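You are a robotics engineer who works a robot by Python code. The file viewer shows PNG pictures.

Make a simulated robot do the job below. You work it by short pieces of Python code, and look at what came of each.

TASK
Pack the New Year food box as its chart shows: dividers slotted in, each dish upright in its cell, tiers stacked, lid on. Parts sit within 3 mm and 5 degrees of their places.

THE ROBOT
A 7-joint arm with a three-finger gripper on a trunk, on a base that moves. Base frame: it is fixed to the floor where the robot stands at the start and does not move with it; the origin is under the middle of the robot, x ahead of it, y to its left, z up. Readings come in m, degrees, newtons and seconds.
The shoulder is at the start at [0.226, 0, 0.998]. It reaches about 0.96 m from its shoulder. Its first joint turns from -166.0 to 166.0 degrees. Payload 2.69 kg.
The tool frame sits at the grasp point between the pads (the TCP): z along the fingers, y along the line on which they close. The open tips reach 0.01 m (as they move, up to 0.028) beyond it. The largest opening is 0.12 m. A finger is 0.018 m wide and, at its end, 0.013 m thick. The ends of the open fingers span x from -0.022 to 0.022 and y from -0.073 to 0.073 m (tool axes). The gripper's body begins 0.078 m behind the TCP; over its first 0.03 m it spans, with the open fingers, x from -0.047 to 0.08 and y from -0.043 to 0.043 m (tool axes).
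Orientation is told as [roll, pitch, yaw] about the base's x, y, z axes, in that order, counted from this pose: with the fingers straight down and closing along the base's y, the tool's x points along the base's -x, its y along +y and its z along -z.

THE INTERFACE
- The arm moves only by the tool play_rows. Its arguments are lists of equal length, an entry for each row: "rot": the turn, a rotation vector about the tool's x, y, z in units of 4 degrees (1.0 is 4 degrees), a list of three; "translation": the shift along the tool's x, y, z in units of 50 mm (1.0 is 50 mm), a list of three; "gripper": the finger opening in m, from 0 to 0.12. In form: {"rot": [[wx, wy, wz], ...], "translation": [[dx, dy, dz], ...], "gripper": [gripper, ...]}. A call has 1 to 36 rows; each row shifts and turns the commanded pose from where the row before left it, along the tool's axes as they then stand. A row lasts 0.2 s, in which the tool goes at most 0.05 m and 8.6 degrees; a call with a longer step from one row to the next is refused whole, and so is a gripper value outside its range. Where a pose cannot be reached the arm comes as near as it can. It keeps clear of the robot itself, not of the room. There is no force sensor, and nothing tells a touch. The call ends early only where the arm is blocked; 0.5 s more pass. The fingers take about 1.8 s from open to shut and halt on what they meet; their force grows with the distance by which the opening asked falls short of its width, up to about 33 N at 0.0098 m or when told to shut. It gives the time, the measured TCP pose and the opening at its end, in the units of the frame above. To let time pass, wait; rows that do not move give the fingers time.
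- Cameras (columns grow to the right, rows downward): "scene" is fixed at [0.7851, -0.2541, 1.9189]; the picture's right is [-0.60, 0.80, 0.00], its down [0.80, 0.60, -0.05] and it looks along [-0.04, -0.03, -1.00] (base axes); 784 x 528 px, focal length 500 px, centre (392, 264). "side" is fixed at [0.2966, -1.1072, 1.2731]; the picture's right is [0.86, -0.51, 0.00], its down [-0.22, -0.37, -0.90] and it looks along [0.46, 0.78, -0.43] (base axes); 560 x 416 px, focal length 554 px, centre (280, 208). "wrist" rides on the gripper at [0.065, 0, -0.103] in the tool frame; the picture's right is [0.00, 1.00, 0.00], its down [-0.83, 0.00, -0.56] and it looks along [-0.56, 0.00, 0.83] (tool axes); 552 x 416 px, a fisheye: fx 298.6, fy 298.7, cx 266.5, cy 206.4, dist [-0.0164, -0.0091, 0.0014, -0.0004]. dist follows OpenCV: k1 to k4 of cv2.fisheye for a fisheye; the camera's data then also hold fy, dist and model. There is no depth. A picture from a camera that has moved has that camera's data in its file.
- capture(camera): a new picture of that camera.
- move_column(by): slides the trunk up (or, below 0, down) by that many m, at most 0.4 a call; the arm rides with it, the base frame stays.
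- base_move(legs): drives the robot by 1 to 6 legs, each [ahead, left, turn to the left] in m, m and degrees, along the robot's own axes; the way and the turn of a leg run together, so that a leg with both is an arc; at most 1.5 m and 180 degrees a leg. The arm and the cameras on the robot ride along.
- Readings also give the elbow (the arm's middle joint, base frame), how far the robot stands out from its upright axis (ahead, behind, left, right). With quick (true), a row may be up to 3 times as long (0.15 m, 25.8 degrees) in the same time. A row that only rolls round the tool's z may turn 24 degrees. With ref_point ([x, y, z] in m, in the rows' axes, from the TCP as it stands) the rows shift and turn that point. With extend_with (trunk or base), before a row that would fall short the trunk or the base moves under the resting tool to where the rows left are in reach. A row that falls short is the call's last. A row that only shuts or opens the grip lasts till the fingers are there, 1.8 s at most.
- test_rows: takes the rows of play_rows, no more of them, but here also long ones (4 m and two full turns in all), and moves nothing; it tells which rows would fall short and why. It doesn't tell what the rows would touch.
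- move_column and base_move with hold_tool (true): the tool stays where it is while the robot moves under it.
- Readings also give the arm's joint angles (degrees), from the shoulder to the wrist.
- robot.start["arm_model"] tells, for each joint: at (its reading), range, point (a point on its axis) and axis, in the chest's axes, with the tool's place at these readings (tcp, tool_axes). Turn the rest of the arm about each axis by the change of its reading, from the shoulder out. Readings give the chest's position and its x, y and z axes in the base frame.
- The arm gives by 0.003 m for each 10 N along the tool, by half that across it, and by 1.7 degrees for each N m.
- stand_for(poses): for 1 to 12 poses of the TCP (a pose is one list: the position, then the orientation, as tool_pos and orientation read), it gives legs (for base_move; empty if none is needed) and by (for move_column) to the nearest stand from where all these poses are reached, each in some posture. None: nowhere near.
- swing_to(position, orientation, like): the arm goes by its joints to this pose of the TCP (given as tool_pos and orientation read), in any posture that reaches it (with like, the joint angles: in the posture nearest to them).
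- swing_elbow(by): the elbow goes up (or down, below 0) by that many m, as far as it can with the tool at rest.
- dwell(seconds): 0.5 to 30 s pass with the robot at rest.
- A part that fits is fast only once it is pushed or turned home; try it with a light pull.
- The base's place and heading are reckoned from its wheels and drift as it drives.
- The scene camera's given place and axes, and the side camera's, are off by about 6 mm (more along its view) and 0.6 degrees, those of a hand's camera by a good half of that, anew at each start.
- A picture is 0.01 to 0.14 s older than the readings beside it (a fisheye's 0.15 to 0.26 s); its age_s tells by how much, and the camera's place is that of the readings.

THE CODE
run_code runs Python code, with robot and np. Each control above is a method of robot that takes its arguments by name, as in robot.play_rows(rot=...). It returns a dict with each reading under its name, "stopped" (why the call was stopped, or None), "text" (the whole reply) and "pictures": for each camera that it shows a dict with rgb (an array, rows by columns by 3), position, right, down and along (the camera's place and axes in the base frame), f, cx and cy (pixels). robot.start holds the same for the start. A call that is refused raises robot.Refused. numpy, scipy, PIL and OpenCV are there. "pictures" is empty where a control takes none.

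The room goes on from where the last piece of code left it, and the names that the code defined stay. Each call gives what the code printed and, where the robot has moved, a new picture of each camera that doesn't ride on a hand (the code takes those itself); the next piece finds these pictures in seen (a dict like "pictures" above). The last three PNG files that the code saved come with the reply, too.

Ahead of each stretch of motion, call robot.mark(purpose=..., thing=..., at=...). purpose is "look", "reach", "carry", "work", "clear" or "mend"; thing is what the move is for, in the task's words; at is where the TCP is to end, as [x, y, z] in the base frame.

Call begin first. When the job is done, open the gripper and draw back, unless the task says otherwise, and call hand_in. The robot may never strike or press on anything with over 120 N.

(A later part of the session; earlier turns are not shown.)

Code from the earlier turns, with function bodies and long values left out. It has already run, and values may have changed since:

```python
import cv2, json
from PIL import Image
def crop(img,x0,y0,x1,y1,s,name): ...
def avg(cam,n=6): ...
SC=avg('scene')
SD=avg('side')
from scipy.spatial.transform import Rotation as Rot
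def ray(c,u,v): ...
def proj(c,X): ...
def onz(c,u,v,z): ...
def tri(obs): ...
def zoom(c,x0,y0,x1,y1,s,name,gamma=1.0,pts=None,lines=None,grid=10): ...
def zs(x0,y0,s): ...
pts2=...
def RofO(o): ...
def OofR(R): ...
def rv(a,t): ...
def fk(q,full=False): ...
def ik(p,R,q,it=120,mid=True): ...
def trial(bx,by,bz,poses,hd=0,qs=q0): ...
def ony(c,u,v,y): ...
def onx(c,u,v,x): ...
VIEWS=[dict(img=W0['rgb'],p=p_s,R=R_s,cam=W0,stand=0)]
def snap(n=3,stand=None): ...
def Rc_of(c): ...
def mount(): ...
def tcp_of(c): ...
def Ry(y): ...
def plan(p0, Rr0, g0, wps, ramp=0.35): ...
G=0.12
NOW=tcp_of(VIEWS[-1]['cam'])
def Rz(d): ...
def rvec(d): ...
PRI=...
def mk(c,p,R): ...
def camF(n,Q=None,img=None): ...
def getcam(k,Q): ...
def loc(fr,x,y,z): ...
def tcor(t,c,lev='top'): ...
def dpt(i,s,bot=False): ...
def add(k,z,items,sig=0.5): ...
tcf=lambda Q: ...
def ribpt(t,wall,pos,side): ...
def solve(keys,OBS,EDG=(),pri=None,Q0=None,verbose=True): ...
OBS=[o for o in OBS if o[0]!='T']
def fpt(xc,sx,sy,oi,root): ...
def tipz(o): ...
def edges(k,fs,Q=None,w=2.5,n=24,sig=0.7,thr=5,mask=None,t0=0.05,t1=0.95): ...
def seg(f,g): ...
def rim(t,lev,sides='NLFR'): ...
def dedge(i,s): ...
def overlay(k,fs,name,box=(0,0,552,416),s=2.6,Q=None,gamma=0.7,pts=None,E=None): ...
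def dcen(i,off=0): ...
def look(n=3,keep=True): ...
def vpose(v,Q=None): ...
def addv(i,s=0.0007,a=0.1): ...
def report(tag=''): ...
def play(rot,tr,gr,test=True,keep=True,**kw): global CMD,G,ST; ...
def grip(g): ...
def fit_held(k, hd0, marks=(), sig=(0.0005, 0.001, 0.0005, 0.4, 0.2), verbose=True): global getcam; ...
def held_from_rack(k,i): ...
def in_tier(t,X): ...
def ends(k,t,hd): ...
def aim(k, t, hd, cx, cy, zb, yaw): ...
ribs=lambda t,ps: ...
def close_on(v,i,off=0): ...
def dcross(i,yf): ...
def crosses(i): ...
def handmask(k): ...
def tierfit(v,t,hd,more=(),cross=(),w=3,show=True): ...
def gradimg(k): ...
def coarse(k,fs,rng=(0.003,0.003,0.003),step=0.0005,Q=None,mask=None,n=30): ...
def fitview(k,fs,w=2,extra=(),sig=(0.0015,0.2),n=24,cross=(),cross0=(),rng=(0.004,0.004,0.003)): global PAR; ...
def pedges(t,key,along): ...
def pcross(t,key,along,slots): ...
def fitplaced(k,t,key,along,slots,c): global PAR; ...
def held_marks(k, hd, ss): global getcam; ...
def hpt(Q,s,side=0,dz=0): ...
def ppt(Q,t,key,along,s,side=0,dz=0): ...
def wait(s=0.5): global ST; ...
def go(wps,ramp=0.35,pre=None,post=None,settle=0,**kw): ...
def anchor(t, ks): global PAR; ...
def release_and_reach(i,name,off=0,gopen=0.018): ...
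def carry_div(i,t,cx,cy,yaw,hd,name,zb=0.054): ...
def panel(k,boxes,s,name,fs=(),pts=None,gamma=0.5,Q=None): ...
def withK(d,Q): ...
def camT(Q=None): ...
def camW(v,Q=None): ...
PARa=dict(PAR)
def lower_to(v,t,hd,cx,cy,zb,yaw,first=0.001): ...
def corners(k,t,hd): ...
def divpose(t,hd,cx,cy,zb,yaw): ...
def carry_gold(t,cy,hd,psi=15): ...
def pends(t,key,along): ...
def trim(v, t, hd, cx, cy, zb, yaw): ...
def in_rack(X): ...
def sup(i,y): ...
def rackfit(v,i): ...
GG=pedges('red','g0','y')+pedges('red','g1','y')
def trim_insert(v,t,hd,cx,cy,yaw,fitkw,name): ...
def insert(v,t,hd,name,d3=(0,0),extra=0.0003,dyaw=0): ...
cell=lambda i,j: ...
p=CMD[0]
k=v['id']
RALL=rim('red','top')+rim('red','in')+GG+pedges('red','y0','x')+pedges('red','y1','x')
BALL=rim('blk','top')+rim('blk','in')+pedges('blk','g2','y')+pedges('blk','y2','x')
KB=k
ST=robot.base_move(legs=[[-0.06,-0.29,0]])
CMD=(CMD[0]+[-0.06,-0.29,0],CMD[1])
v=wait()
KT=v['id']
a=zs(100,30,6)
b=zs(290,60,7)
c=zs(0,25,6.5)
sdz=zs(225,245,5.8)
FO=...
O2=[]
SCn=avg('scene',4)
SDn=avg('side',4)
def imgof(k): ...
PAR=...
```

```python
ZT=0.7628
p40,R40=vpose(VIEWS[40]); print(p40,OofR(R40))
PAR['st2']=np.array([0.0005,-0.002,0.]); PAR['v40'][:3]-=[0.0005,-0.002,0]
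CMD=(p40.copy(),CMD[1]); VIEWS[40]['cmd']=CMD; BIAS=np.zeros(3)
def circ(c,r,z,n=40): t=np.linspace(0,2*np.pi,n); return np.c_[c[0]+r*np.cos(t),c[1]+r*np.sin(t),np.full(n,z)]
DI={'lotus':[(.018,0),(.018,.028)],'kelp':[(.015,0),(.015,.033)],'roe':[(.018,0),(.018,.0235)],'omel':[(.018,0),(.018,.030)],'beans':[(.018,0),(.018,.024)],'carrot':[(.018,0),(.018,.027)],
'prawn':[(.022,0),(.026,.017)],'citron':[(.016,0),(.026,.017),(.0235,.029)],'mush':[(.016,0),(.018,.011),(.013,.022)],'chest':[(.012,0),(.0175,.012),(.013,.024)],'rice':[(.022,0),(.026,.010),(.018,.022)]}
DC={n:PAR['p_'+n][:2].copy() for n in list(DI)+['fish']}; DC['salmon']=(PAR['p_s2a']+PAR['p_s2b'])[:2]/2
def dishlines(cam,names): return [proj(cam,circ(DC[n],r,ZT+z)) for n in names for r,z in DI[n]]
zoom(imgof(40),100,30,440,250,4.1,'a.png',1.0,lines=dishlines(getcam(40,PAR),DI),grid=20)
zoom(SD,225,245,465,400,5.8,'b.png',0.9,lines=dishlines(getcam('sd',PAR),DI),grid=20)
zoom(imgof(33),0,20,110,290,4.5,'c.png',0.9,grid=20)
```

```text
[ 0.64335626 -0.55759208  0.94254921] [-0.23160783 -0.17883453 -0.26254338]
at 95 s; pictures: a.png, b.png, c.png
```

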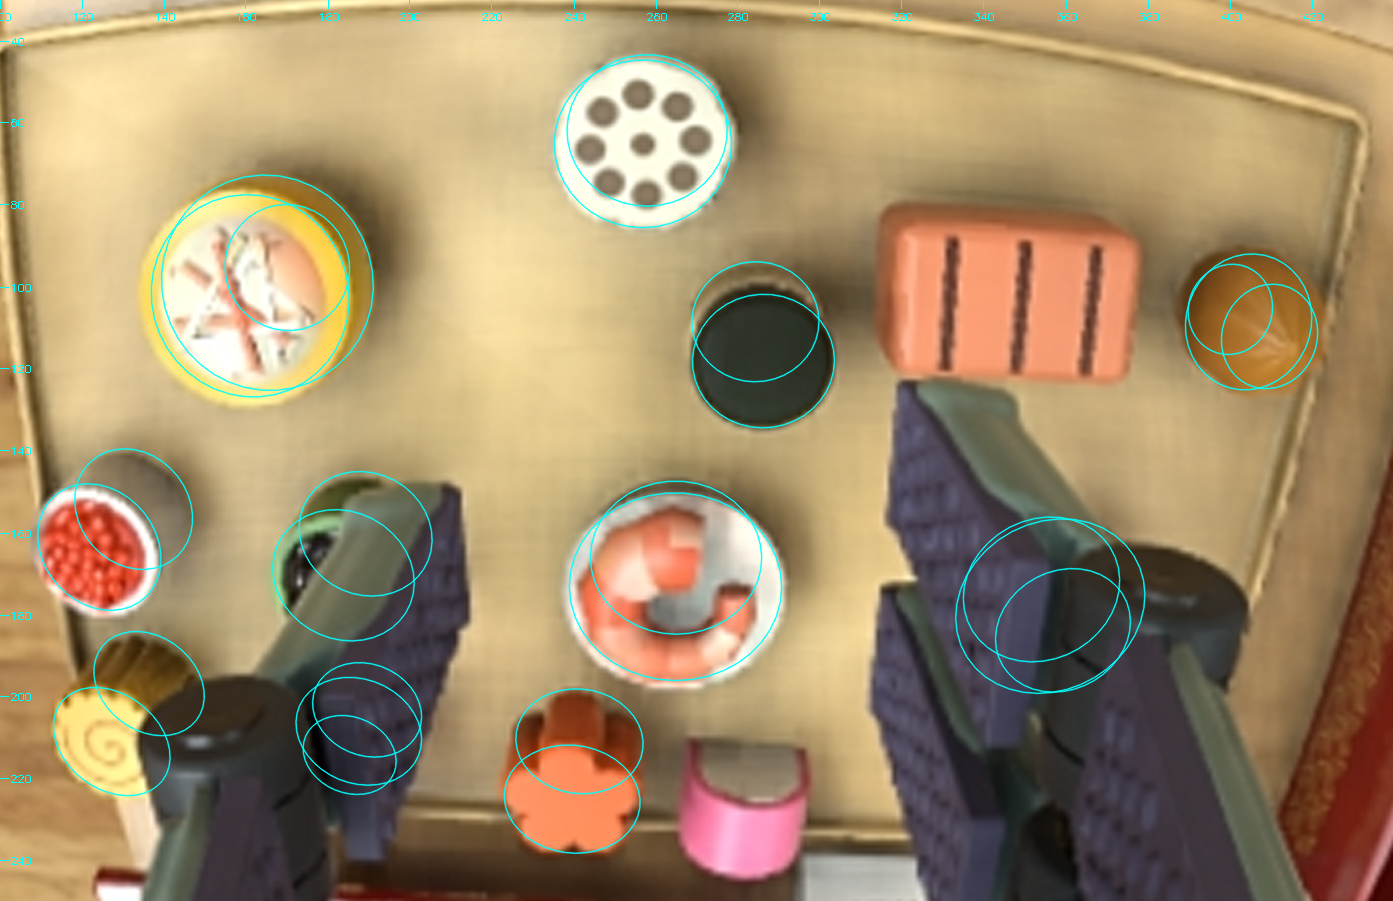

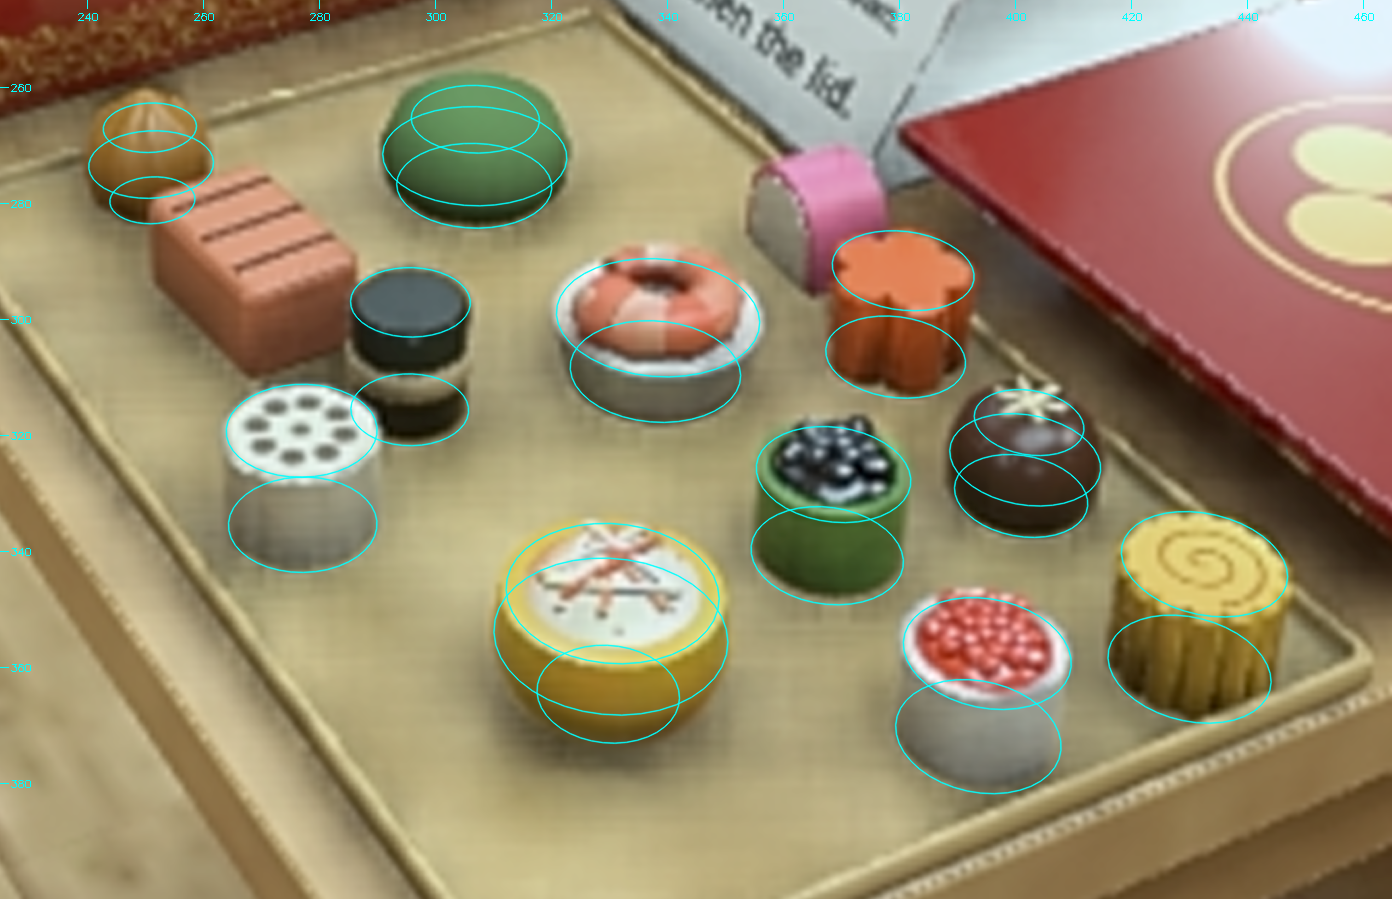

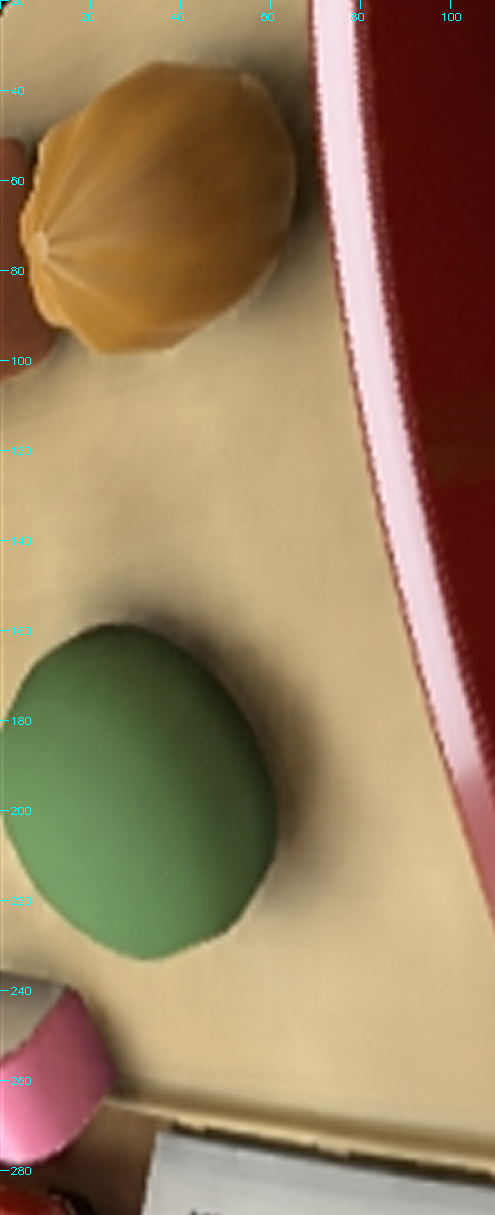

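```python
ZT=0.764
RAD={'lotus':.0183,'kelp':.0155,'roe':.018,'omel':.0185,'beans':.018,'carrot':.0185,'prawn':.027,'citron':.0265,'mush':.018,'chest':.0175,'rice':.0265}
sa=PAR['p_s3a']+PAR['p_s3b']-PAR['p_s1a']-PAR['p_s1b']; SYAW=np.degrees(np.arctan2(-sa[0],sa[1])); print('salmon yaw',SYAW)
c40=getcam(40,PAR); fR=onz(c40,*a(1005,1082),ZT); fL=onz(c40,*a(1181,1095),ZT); FYAW=np.degrees(np.arctan2(-(fL-fR)[0],(fL-fR)[1])); print('fish',fR,fL,FYAW,np.linalg.norm(fL-fR),onz(c40,*a(1100,1180),0.7925),onz(c40,*a(1087,1284),0.7925))
def outline(n):
    if n in RAD: return circ(DC[n],RAD[n],0,36)[:,:2]
    hx,hy,yw=(0.018,0.029,SYAW) if n=='salmon' else (0.013,0.018,FYAW); t=np.linspace(-1,1,12)
    p=np.r_[np.c_[t*hx,t*0+hy],np.c_[t*hx,t*0-hy],np.c_[t*0+hx,t*hy],np.c_[t*0-hx,t*hy]]; return p@Rz(yw)[:2,:2].T+DC[n]
def clearance(n,yaw,opening,others):
    R=Ry(yaw)[:2,:2]; h=opening/2; best=1
    for m in others:
        if m==n: continue
        q=(outline(m)-DC[n])@R
        for x0,x1,y0,y1 in((-.009,.009,-h-.013,-h),(-.022,.022,h,h+.013)):
            dx=np.maximum(x0-q[:,0],q[:,0]-x1); dy=np.maximum(y0-q[:,1],q[:,1]-y1)
            d=np.where((dx<0)&(dy<0),np.maximum(dx,dy),np.hypot(np.maximum(dx,0),np.maximum(dy,0))); best=min(best,d.min())
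    return best
ORDER=['lotus','chest','kelp','salmon','rice','prawn','fish','carrot','mush','beans','omel','roe','citron']
print('yaw     ',*[f'{y:4d}' for y in range(-60,241,15)])
for i,n in enumerate(ORDER):
    w=2*RAD.get(n,0.018 if n=='salmon' else 0.013)+0.010
    print(f'{n:8s}',*[f'{min(clearance(n,y,w,ORDER[i:])*1000,99):4.0f}' for y in range(-60,241,15)])
```

```text
salmon yaw 0.9998616741054458
fish [ 0.77401827 -0.5562992   0.764     ] [ 0.77704652 -0.52245124  0.764     ] -5.112423103760863 0.03398315002014442 [ 0.77568347 -0.53934131  0.7925    ] [ 0.80033481 -0.54095051  0.7925    ]
yaw       -60  -45  -30  -15    0   15   30   45   60   75   90  105  120  135  150  165  180  195  210  225  240
lotus       1   -1   -3    1    9   11   17   25   20   12    4    0    1    1    5   14   16   21   22   14    7
chest      11    4    1   -1   -1   -1    0    5   14   21   13    7   -0   -3   -4   -4   -1   -4   -4   -3    1
kelp        2   -3   -5   -6   -6   -6   -6   -6   -5   -3    4    7   12    6   -0   -6   -6   -6   -5   -2    2
salmon     23   19   21   28   36   43   43   41   33   27   24   25   24   26   32   41   40   38   37   28   22
rice       46   36   28   26   27   27   29   29   30   36   47   44   33   25   22   25   27   22   23   29   26
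prawn       4    7   14   17   18   19    9    1   -0   -1    4    8   11   16   13   17   17    8   -1   -3   -0
fish       11    4    1    2    1    2    8   16   22   18   11    6   -1   -2   -0    2    1   -2   -2    3    9
carrot     20   12    6    6    6    7   14   23   31   30   22   15    7    2    3    6    6    1    2   10   18
mush        8   17   13   12   12   11    4   -3   -3    1    1   -3   -3    4    8   12   12    8    7    8    1
beans      10   15   12   12   12   13   18   12    6    5   10   11    7    5    8   12   12    7    7   14   17
omel        9   18   25   27   19   12    4   -2   -2    1    1   -2   -1    5   12   20   28   25   17    8    2
roe        42   40   33   26   17   14   15   19   18   14   14   20   29   36   43   39   30   23   19   19   19
citron     99   99   99   99   99   99   99   99   99   99   99   99   99   99   99   99   99   99   99   99   99
at 95 s; pictures: none, as the robot has not moved
```

```python
_outline=outline
def outline(n):
    if n=='lid': return np.r_[np.linspace(PAR['p_lidA'][:2],PAR['p_lidB'][:2],60),np.linspace(PAR['p_lidB'][:2],PAR['p_lidB'][:2]+[0.1,-0.006],30),np.linspace([0.8205,-0.521],[0.83,-0.35],40)]
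    return _outline(n)
def fitview(k,fs,w=2,extra=(),sig=(0.0012,0.15),n=24,cross=(),cross0=(),rng=(0.003,0.003,0.002),mask=None):
    global PAR
    initview(k,sig); key='v%d'%k
    PAR[key][:3]+=coarse(k,fs,rng,mask=mask)
    for it,w_ in enumerate((w,1.5,1.5)):
        E=edges(k,fs,w=w_,n=n,sig=0.6,mask=mask)+edges(k,cross,w=w_+1.5*(it==0),n=2,t0=.45,t1=.55,sig=0.5,mask=mask)
        PAR=solve([key],list(extra),E,verbose=False)
    c=getcam(k,PAR); r=np.concatenate([((proj(c,f(PAR)[0]+ts[:,None]*(f(PAR)[1]-f(PAR)[0]))-px)*nn).sum(1) for _,f,ts,px,nn,s in E])
    p,R=vpose(VIEWS[k]); print('view',k,'pose-cmd',((p-VIEWS[k]['cmd'][0])*1000).round(2),Rot.from_matrix(R@VIEWS[k]['cmd'][1].T).as_rotvec(degrees=True).round(2),'n',len(r),'rms',r.std().round(2)); return E
def initview(k,sig=(0.0012,0.15)):
    addv(k,*sig); key='v%d'%k; v=VIEWS[k]; p,R=vpose(v)
    d=np.r_[(v['cmd'][0]+BIAS-p)*0.5,Rot.from_matrix(v['cmd'][1]@R.T).as_rotvec(degrees=True)*0.2]
    PAR[key]=d.copy(); PRI[key]=(d.copy(),PRI[key][1])
def fitcircle(k,c0,r,z,rng=0.005,mask=None):
    c=getcam(k,PAR); gx,gy=gradimg(k); t=np.linspace(0,2*np.pi,72,endpoint=False); U=np.c_[np.cos(t),np.sin(t),0*t]; X=np.r_[c0[:2],z]+r*U
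    p=proj(c,X); N=proj(c,X+1e-4*U)-p; N/=np.linalg.norm(N,axis=1)[:,None]
    g=np.arange(-rng,rng+1e-9,0.0002); D=np.array(np.meshgrid(g,g,[0],indexing='ij')).reshape(3,-1).T
    pp=proj(c,X[None]+D[:,None]).astype(np.float32)
    GX=cv2.remap(gx.astype(np.float32),pp[...,0],pp[...,1],1);GY=cv2.remap(gy.astype(np.float32),pp[...,0],pp[...,1],1)
    s=np.sqrt(np.minimum(np.linalg.norm(GX*N[None,:,0,None]+GY*N[None,:,1,None],axis=2),30))
    if mask is not None: s=s*(mask[p[:,1].astype(int),p[:,0].astype(int)]==0)
    return c0[:2]+D[s.mean(1).argmax(),:2]
def reach_dish(n,name,yaw,ztip,gopen,rise=True,dxy=(0,0)):
    tg=np.r_[DC[n]+dxy,ztip+0.028]-BIAS; p=CMD[0]
    print('clearance',round(clearance(n,yaw,gopen,ONTRAY+['lid'])*1000,1))
    robot.mark(purpose='reach',thing=name,at=tg.tolist())
    y0=OofR(CMD[1])[2]; y0=y0+360 if y0<-100 else y0
    w=[dict(p=p+[0,0,0.025],v=0.10,r=0.003),dict(p=[p[0],p[1],0.88],r=0.02)] if rise else []
    if abs(yaw-y0)>150: w.append(dict(p=np.r_[(p[:2]+tg[:2])/2,0.88],R=Ry((yaw+y0)/2)))
    w+=[dict(p=[tg[0],tg[1],0.872],R=Ry(yaw),g=gopen,r=0.025),dict(p=tg+[0,0,0.02],v=0.15,r=0.002),dict(p=tg,v=0.06)]
    v=go(w,settle=3); initview(v['id']); return v
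def in_tool(v,X): p,R=vpose(v); return R.T@(X-p)
ONTRAY=list(DC)
v=reach_dish('lotus','lotus root',55,0.7837,0.048,rise=False); k=v['id']
cc=fitcircle(k,DC['lotus'],0.0183,0.7907); print(cc-DC['lotus'],in_tool(v,np.r_[cc,0.7907])*1000)
zoom(imgof(k),140,60,400,300,4,'a.png',0.9,lines=[proj(getcam(k,PAR),circ(cc,0.0183,z)) for z in(0.7907,ZT)],grid=20)
```

```text
clearance 22.7
[15 rows] t 97.7 cmd [ 0.6092 -0.5654  0.8117] [ 0. -0. 55.] cam-cmd [-1.2  2.8 -1.3] [ 0.12 -0.33 -0.37] read-cmd [ 0.9  1.3 -1.8] open 0.0477 q [-19 106  92 120  78  81  26] 
[0.0008 0.0014] [-1.38252751 -0.28418349 20.36953393]
at 98 s; pictures: scene, side, a.png
```

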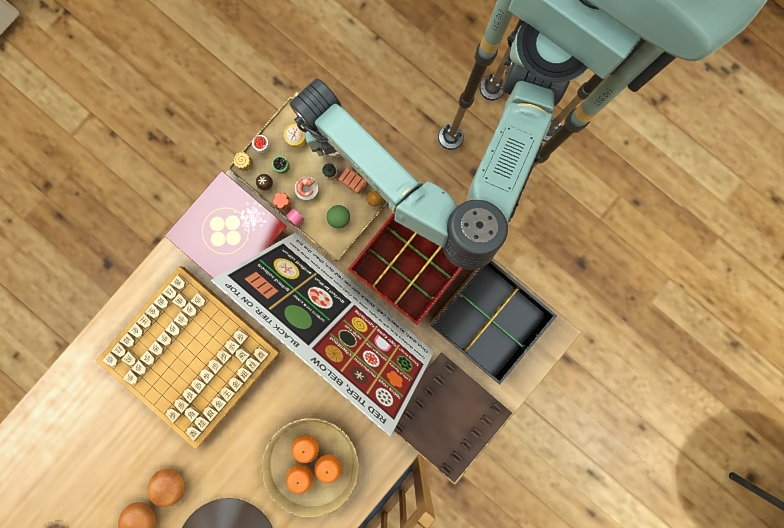

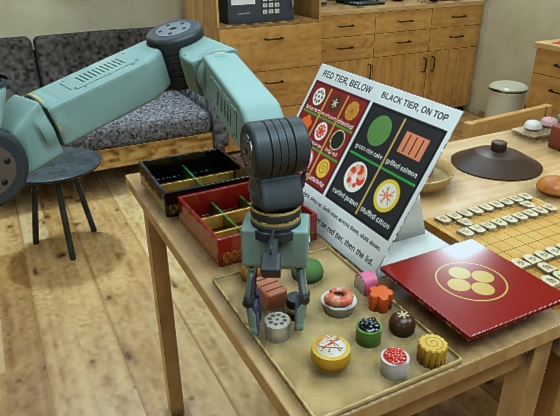

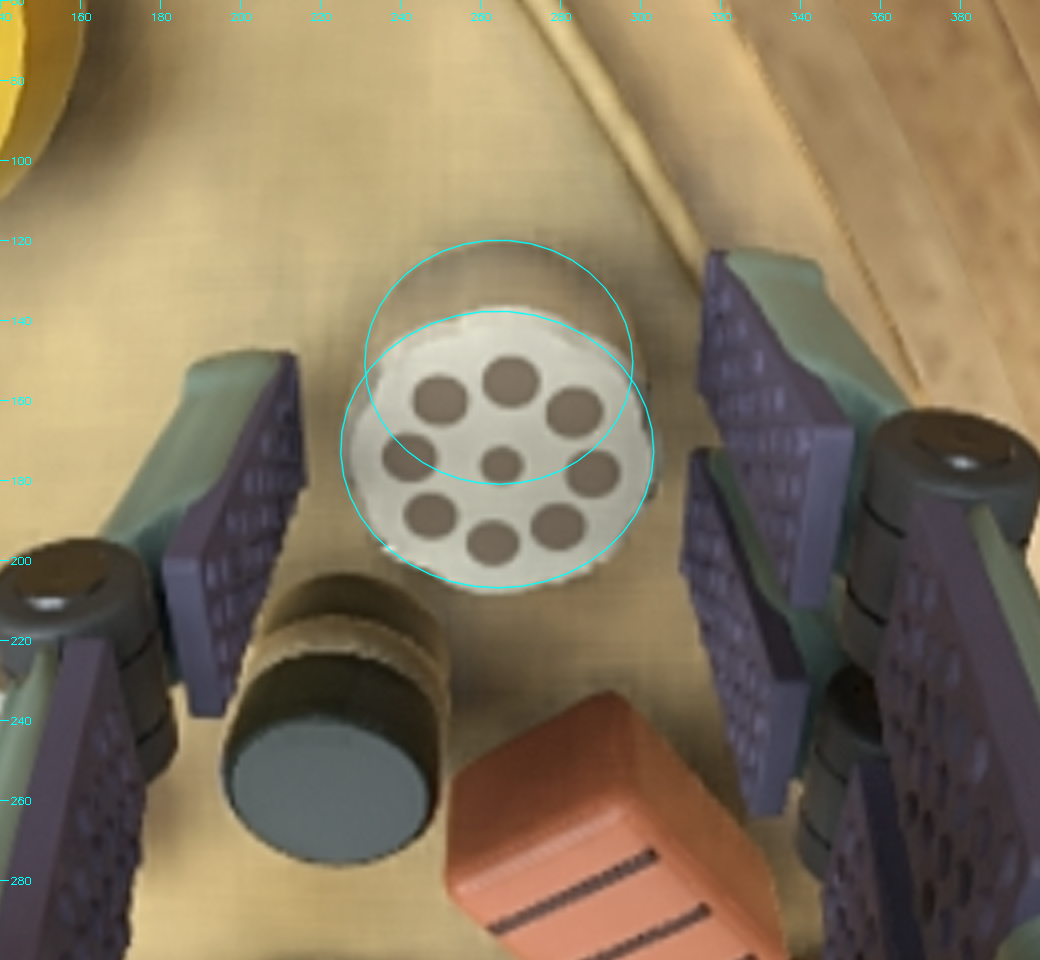

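```python
ZREL=0.8252   # TCP height with the fingertips just over the dividers
def cellxy(t,i,j,off=0):
    s=0.0623 if t=='red' else 0.0466; return loc(PAR[t],i*(s-off),j*(s-off),0)[:2]
def carry_dish(name,g,t,i,j,yaw,z,off=0,dtool=(0,0),shift=None):
    Rw=Ry(PAR[t][2]+yaw); tg=np.r_[cellxy(t,i,j,off)-Rw[:2,:2]@np.array(dtool),z]-BIAS; p=CMD[0]
    robot.mark(purpose='carry',thing=name,at=tg.tolist())
    w=[dict(p=p+[0,0,0.012],v=0.06,r=0.002),dict(p=[p[0],p[1],0.895],v=0.2,r=0.03),dict(p=[tg[0],tg[1],0.893],R=Rw,r=0.014),dict(p=tg+[0,0,0.02],v=0.10,r=0.002),dict(p=tg,v=0.05)]
    return go(w,settle=3)
def close_dish(g,d=(0,0,0)):
    if np.abs(d).max()>0: v=go([dict(p=CMD[0]+CMD[1]@np.array(d),v=0.02,g=G-0.003)],ramp=0.1,post=g)
    else: v=grip(g)
    return v
def dishmask(k,r):
    m=handmask(k).copy(); c=camT()
    pts=np.concatenate([circ([0,0],r+0.002,z) for z in(0.008,0.05)]); cv2.fillConvexPoly(m,cv2.convexHull(proj(c,pts).astype(np.int32)),1); return m
def held_circle(v,r,z):
    k=v['id']; p,R=vpose(v); c=p+R@[0,0,z]; cc=fitcircle(k,c,r,c[2],0.004); d=in_tool(v,np.r_[cc,c[2]]); print('dish in tool',(d*1000).round(1)); return d
def show_place(v,t,r,zs,d,name='a.png'):
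    k=v['id']; c=getcam(k,PAR); fs=RALL if t=='red' else BALL
    ls=[proj(c,f(PAR)[0]+np.linspace(0,1,25)[:,None]*(f(PAR)[1]-f(PAR)[0])) for f in fs]+[proj(camT(),circ(d,r,z)) for z in zs]
    zoom(imgof(k),60,0,480,330,2.6,name,0.75,lines=ls,grid=20)
    p,R=vpose(v); print('dish in tier',(in_tier(t,p+R@np.array([d[0],d[1],zs[-1]]))*1000).round(1),'tips',round((in_tier(t,p)[2]-0.028)*1000,1))
close_dish(0.0335,(-0.001,0,0))
v=carry_dish('lotus root',G,'red',1,1,135,ZREL+0.005,off=0.004); ONTRAY.remove('lotus')
E=fitview(v['id'],RALL,mask=dishmask(v['id'],0.019)); d=held_circle(v,0.0187,0.0204)
show_place(v,'red',0.0187,(0.0204,0.047),d)
```

```text
[2 rows] t 98.5 cmd [ 0.6097 -0.5646  0.8117] [ 0. -0. 55.] cam-cmd [-0.2  1.  -0.5] [-0.02 -0.28 -0.38] read-cmd [ 1.5  2.3 -3.3] open 0.0361 q [-20 106  92 120  78  81  26] 
[22 rows] t 103.0 cmd [ 0.7744 -0.2115  0.8302] [ -0.    -0.   133.38] cam-cmd [ 1.3  1.9 -0.1] [-0.16 -0.07 -0.12] read-cmd [ 1.5  0.9 -1.9] open 0.0361 q [-63 102  90 106  78  87   4] 
view 43 pose-cmd [ 1.1  -2.69 -2.44] [-0.21 -0.01  0.01] n 181 rms 0.45
dish in tool [-0.3  0.  20.4]
dish in tier [59.3 55.7 11.6] tips 30.6
at 103 s; pictures: scene, side, a.png
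```

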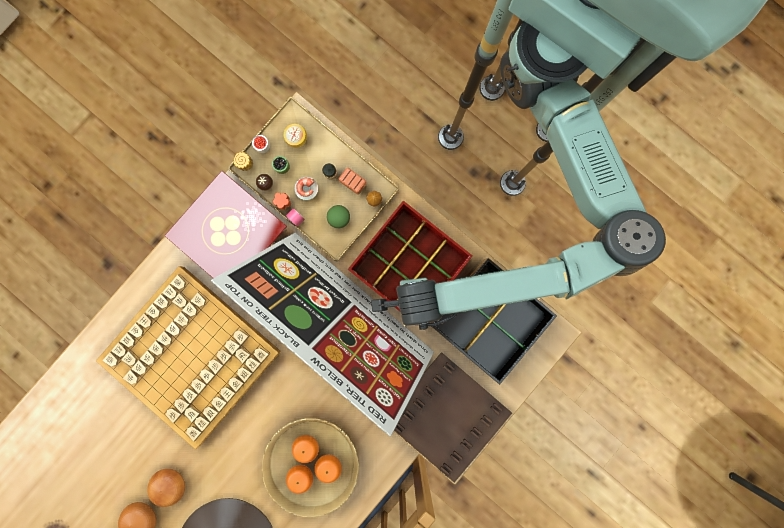

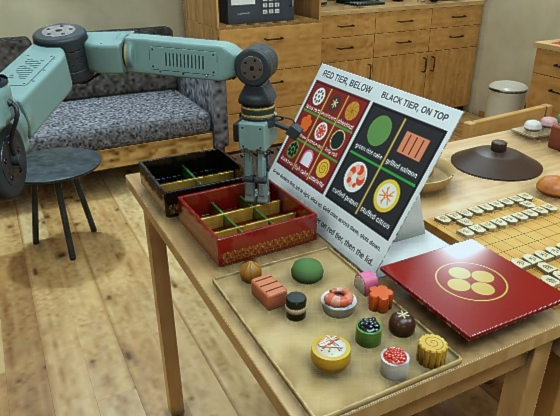

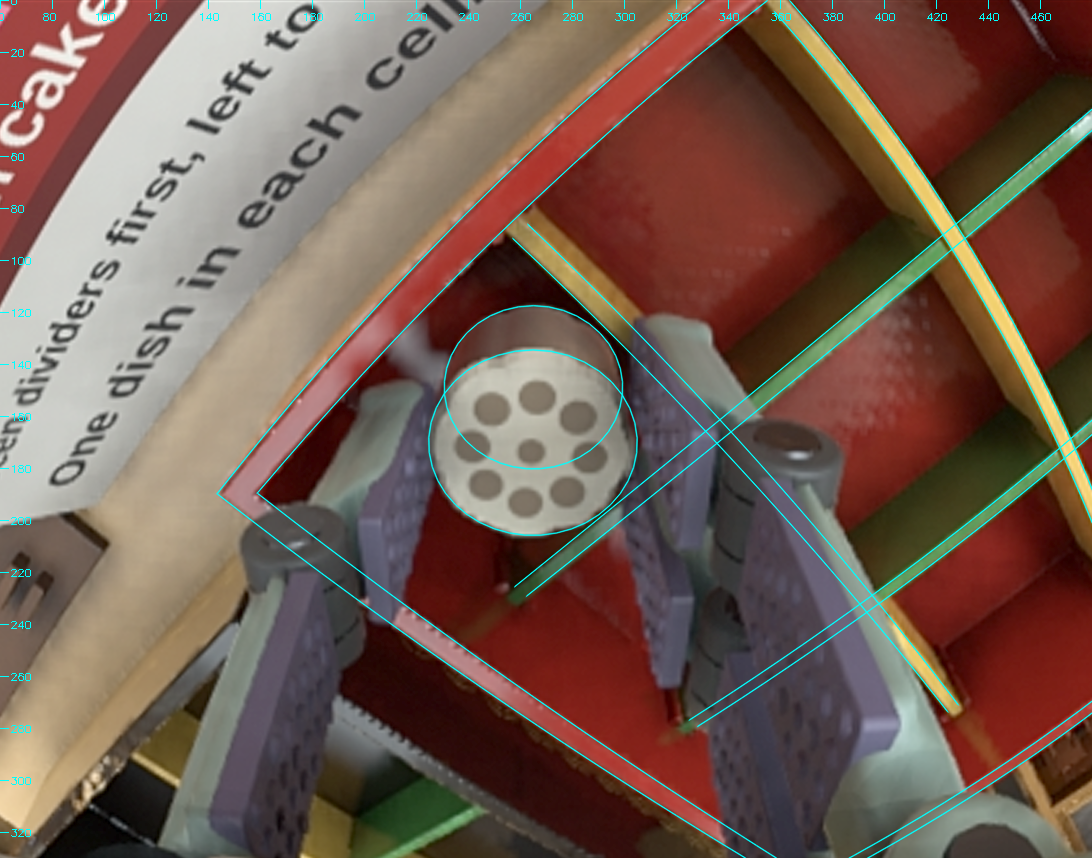

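```python
def finish_place(v,t,i,j,d,gopen,off=0,tips=0.0283,dyaw=0):
    p,R=vpose(v); c=p+R@np.array([d[0],d[1],0.035]); tg=cellxy(t,i,j,off)
    D=np.r_[tg-c[:2],PAR['zf'][0]+tips+0.028-p[2]]; print('trim',(D*1000).round(1))
    v=go([dict(p=CMD[0]+D,R=Rz(dyaw)@CMD[1],v=0.02)],ramp=0.2,post=gopen,settle=2)
    return v
def seen_placed(v,t,r,h,c0,name='b.png'):
    k=v['id']; fitview(k,RALL if t=='red' else BALL,mask=dishmask(k,r)); z=PAR['zf'][0]+0.0005
    cc=fitcircle(k,c0,r,z+h,0.005); print('placed at',(in_tier(t,np.r_[cc,z])*1000).round(1)[:2])
    zoom(imgof(k),160,60,380,260,3,name,0.75,lines=[proj(getcam(k,PAR),circ(cc,r,z+hh)) for hh in(h,0)],grid=20)
v=finish_place(v,'red',1,1,d,0.040,off=0.0016)
seen_placed(v,'red',0.0187,0.027,cellxy('red',1,1))
```

```text
trim [ 1.6  4.9 -2.3]
[6 rows] t 104.5 cmd [ 0.7759 -0.2065  0.8279] [ -0.    -0.   133.38] cam-cmd [1.8 1.1 0.2] [-0.15 -0.04 -0.17] read-cmd [ 2.7  1.6 -1.3] open 0.0393 q [-63 102  90 105  78  87   5] 
view 44 pose-cmd [ 1.25 -2.01 -2.2 ] [-0.24  0.04  0.03] n 173 rms 0.42
placed at [62.5 62.7]
at 105 s; pictures: scene, side, b.png
```

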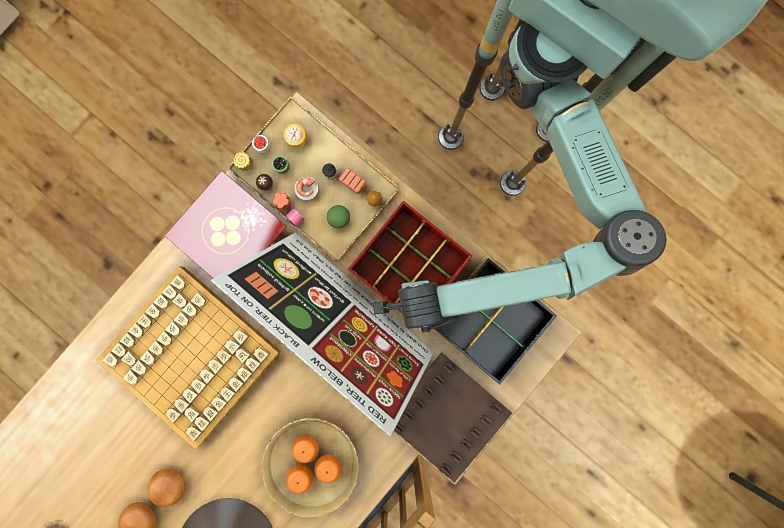

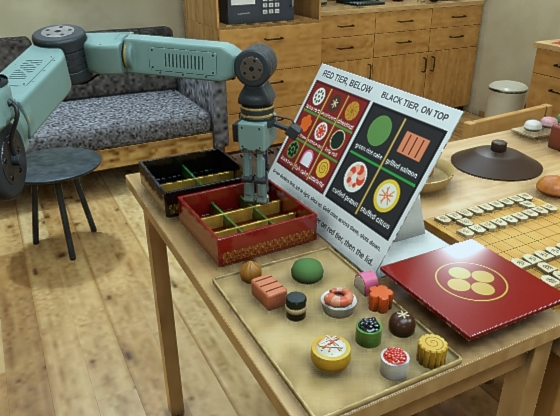

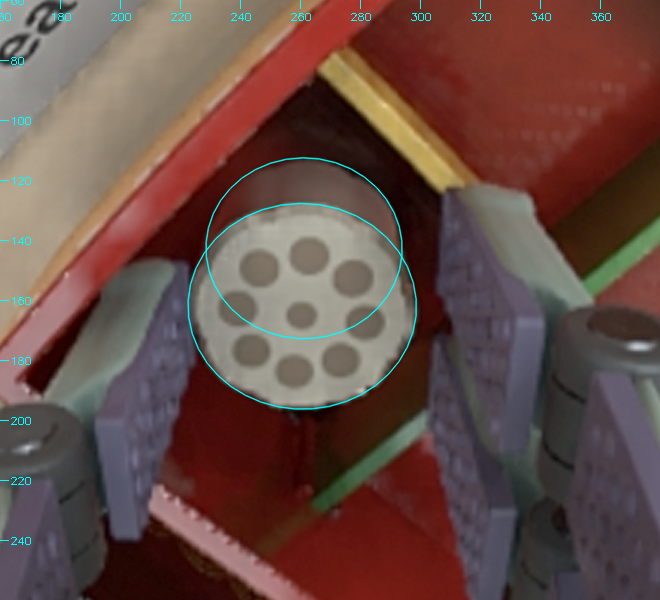

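```python
BIAS=np.array([0.0008,0,-0.0017]); r0=PAR['red'].copy(); anchor('red',[43,44]); PAR['blk']=PAR['blk']+np.r_[(PAR['red']-r0)[:2],0]
robot.mark(purpose='clear',thing='lotus root',at=[*CMD[0][:2],0.88])
v=reach_dish('salmon','grilled salmon',SYAW+90,0.777,0.050); k=v['id']
def boxlines(c,yaw,hx,hy,zs): 
    return [np.array([loc([c[0],c[1],yaw],sx*hx,sy*hy,z) for sx,sy in((-1,-1),(-1,1),(1,1),(1,-1),(-1,-1))]) for z in zs]
def dense(l): return np.concatenate([np.linspace(a_,b_,10) for a_,b_ in zip(l[:-1],l[1:])])
c=getcam(k,PAR)
zoom(imgof(k),140,40,400,300,3.5,'a.png',0.9,lines=[proj(c,dense(l)) for l in boxlines(DC['salmon'],SYAW,0.018,0.029,(ZT,0.792))],pts=proj(c,np.array([PAR['p_s%d%s'%(i,e)] for i in(1,2,3) for e in'ab'])),grid=20)
```

```text
red [ 0.7144 -0.2681 -1.6168] -> [ 0.7141 -0.2658 -1.6361]
clearance 22.3
[17 rows] t 108.0 cmd [ 0.6413 -0.4848  0.8067] [ 0. -0. 91.] cam-cmd [-0.5  1.5 -1. ] [-0.05 -0.53 -0.32] read-cmd [-0.4  1.2 -0.8] open 0.0504 q [-33 104  90 124  80  82  -1]
at 108 s; pictures: scene, side, a.png
```

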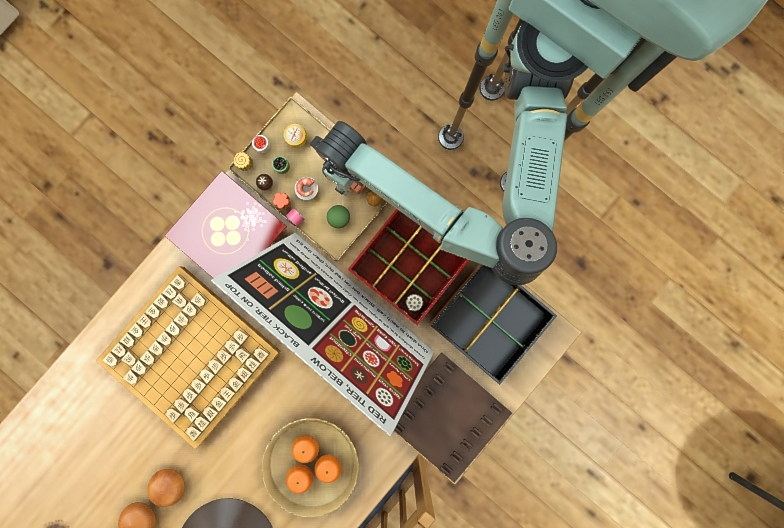

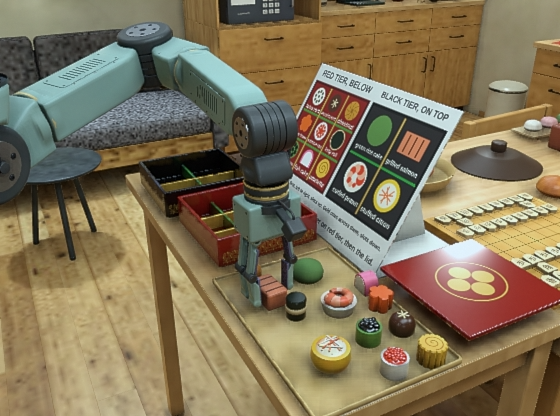

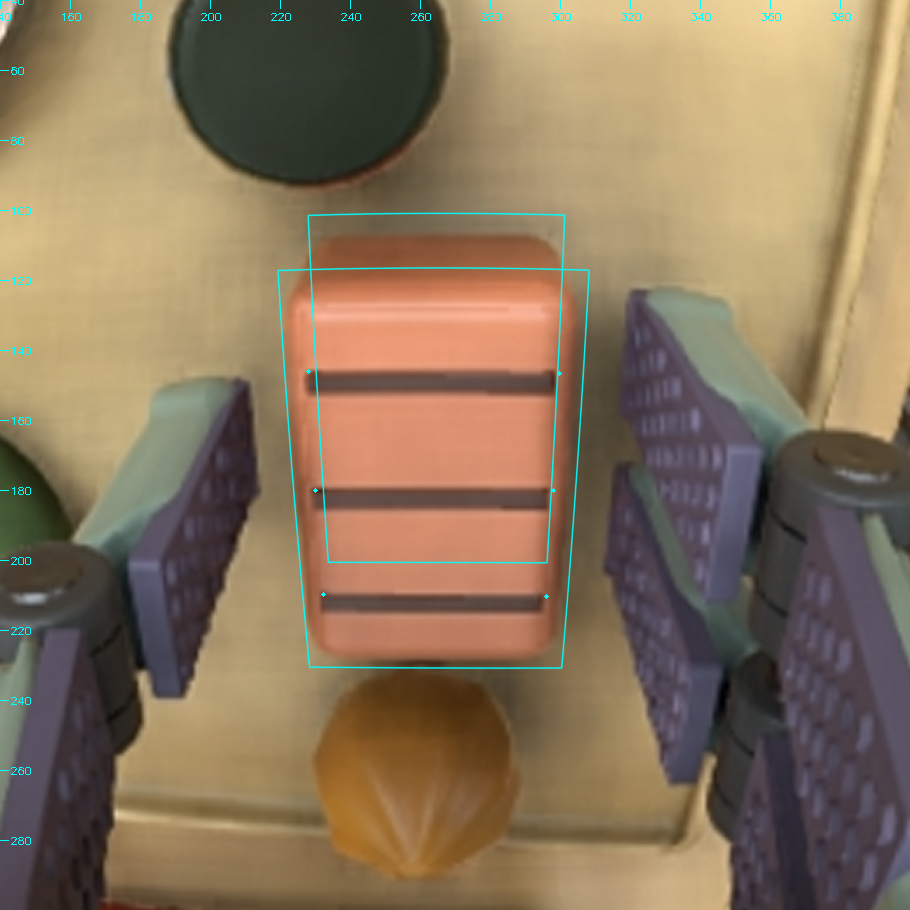

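```python
hb=vpose(v)[0][2]-ZT; print('bottom below TCP',hb)
close_dish(0.031,(-0.001,-0.0005,0))
v=carry_dish('grilled salmon',G,'blk',1,-1,90,0.7697+hb+0.005); ONTRAY.remove('salmon'); k=v['id']
E=fitview(k,BALL,mask=dishmask(k,0.03),rng=(0.004,0.004,0.002))
cT=camT(); d=np.zeros(3)
show_place(v,'blk',0.002,(hb-0.028,hb),d)
```

```text
bottom below TCP 0.041370245027430586
[2 rows] t 108.9 cmd [ 0.6418 -0.4838  0.8067] [ 0. -0. 91.] cam-cmd [ 0.5  1.4 -0.6] [-0.23 -0.4  -0.25] read-cmd [ 0.1  1.3 -2.1] open 0.035 q [-34 103  90 124  80  82  -1] 
[21 rows] t 113.2 cmd [ 0.749  -0.0911  0.8178] [ 0.   -0.   86.72] cam-cmd [ 0.8  1.2 -0.7] [-0.18 -0.38 -0.17] read-cmd [ 1.1  1.2 -2.7] open 0.035 q [-76  93  85 104  86  94  65] 
view 47 pose-cmd [ 1.54  1.92 -1.86] [ 0.02 -0.45 -0.12] n 90 rms 0.49
dish in tier [ 47.6 -44.6   5.3] tips 18.7
at 113 s; pictures: scene, side, a.png
```

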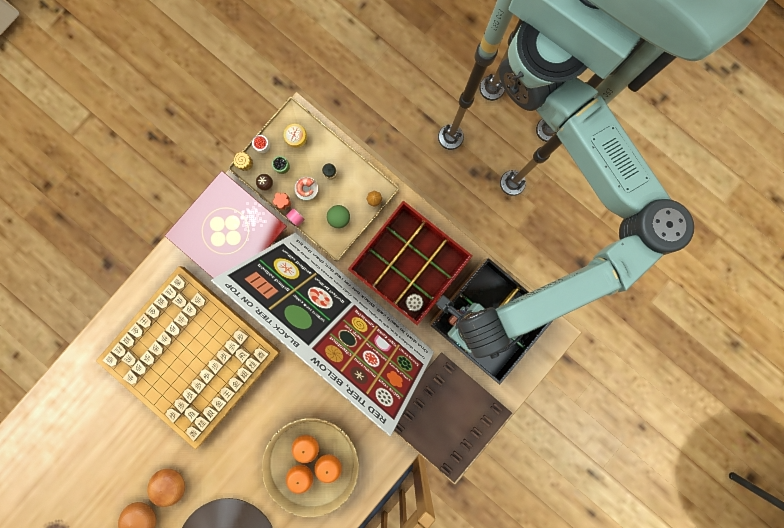

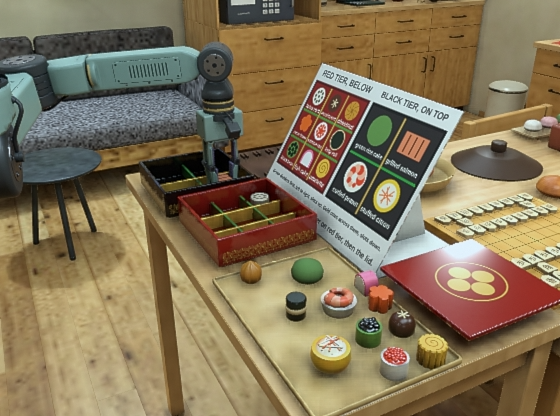

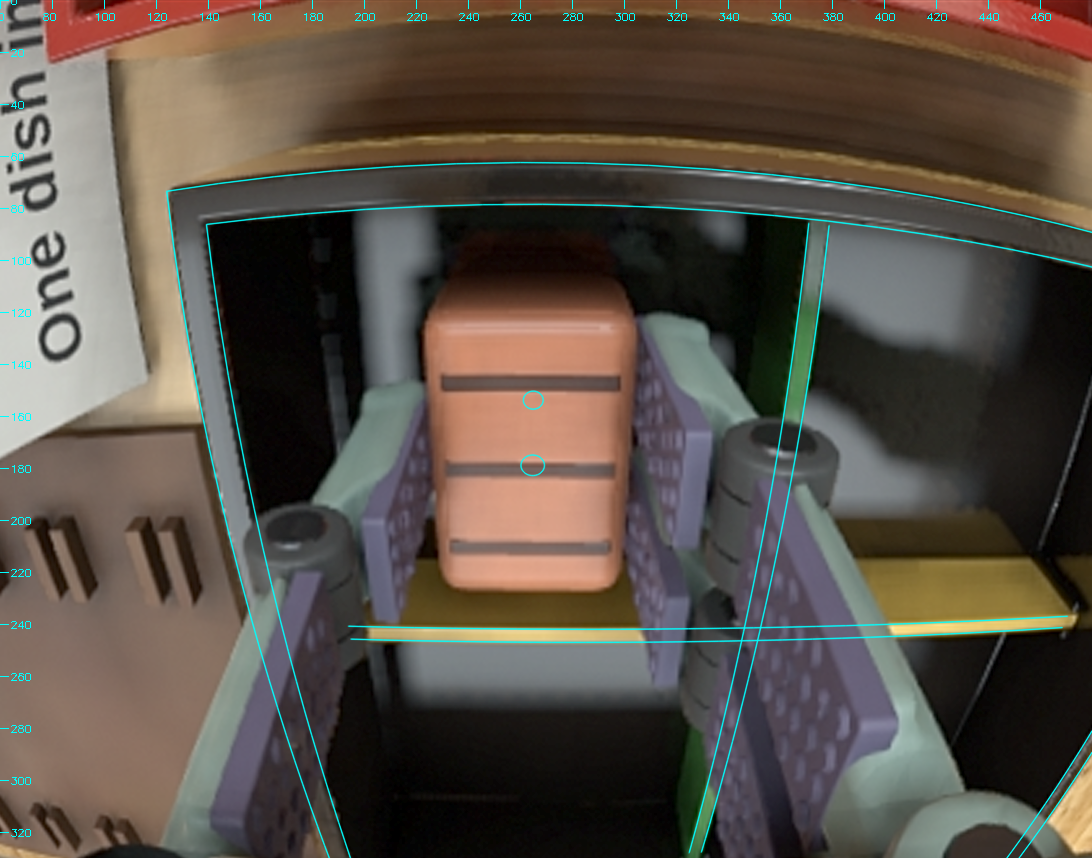

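```python
v=finish_place(v,'blk',1,-1,(-0.0007,0),0.044,tips=hb-0.028+0.0006); k=v['id']
fitview(k,BALL,mask=dishmask(k,0.03)); c=getcam(k,PAR); anchor('blk',[k-1,k])
zoom(imgof(k),160,60,380,260,3,'b.png',0.75,grid=20,pts=proj(c,np.r_[cellxy('blk',1,-1)+(PARa['blk'][:2]*0),0.7982][None]))
robot.mark(purpose='clear',thing='grilled salmon',at=[*CMD[0][:2],0.88]); KS=k
v=reach_dish('chest','chestnut',60,0.7775,0.047); k=v['id']
c=getcam(k,PAR)
zoom(imgof(k),180,80,360,260,5,'a.png',0.9,lines=[proj(c,circ(DC['chest'],r,ZT+z)) for r,z in((.0175,.012),(.001,.034))],grid=20)
```

```text
trim [-1.1 -2.6 -4.7]
[6 rows] t 114.7 cmd [ 0.748  -0.0937  0.813 ] [ 0.   -0.   86.72] cam-cmd [ 2.1  1.3 -0.9] [-0.16 -0.43 -0.05] read-cmd [ 2.5  1.8 -0.9] open 0.0434 q [-76  93  85 104  86  93  64] 
view 48 pose-cmd [ 1.96  2.36 -1.12] [ 0.07 -0.45 -0.1 ] n 93 rms 0.4
blk [ 0.706  -0.0419 -3.2772] -> [ 0.7049 -0.0442 -3.1662]
clearance 28.3
[17 rows] t 118.2 cmd [ 0.644  -0.4207  0.8072] [ 0. -0. 60.] cam-cmd [ 0.6  0.6 -1.4] [-0.18 -0.18 -0.27] read-cmd [ 1.8  1.9 -1.4] open 0.0463 q [-44  98  87 129  82  88  36]
at 118 s; pictures: scene, side, b.png, a.png
```

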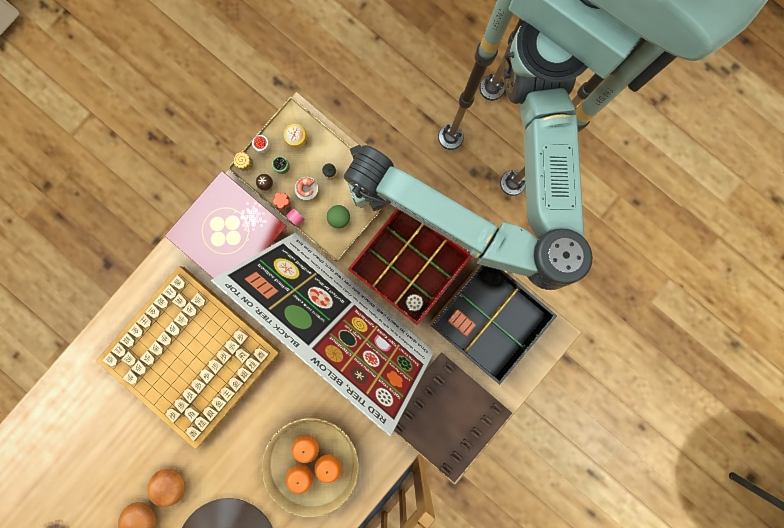

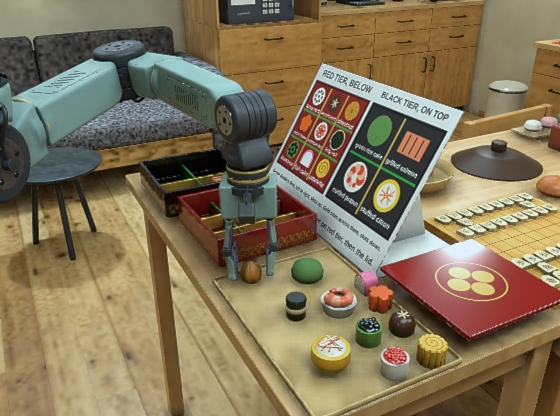

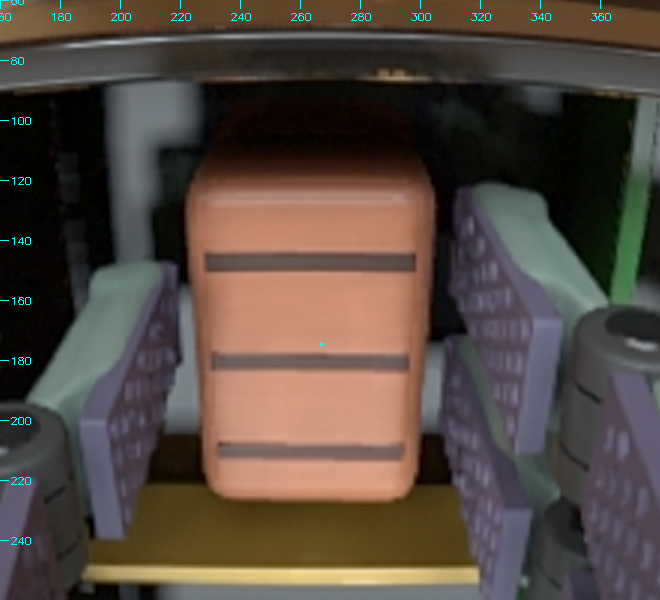

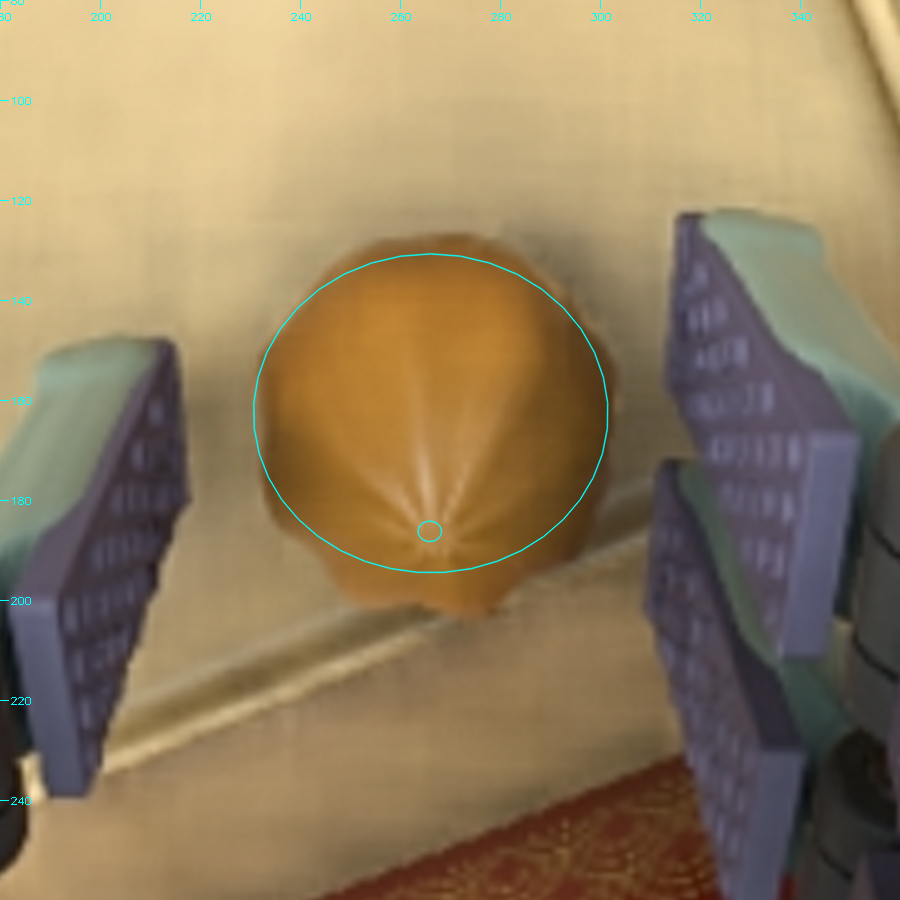

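```python
prof=[(.013,0),(.0168,.005),(.0178,.011),(.0175,.016),(.016,.021),(.011,.027),(.001,.034)]
ims=[]
for kk,box,s in((33,(0,20,80,110),6),(46,(215,220,305,300),6),('sd',(235,255,267,288),15)):
    c=getcam(kk,PAR) if kk!=46 else getcam(45,PAR); im=SD['rgb'] if kk=='sd' else imgof(45 if kk==46 else kk)
    cc=DC['chest']+([0.0002,0.0013] if kk==33 else 0)
    zoom(im,*box,s,'a.png',0.9,lines=[proj(c,circ(cc,r,ZT+z)) for r,z in prof],grid=20); ims.append(np.array(Image.open('a.png')))
Image.fromarray(np.hstack([np.pad(i,((0,540-i.shape[0]),(0,4),(0,0))) for i in ims])).save('a.png')
```

```text
at 118 s; pictures: a.png
```

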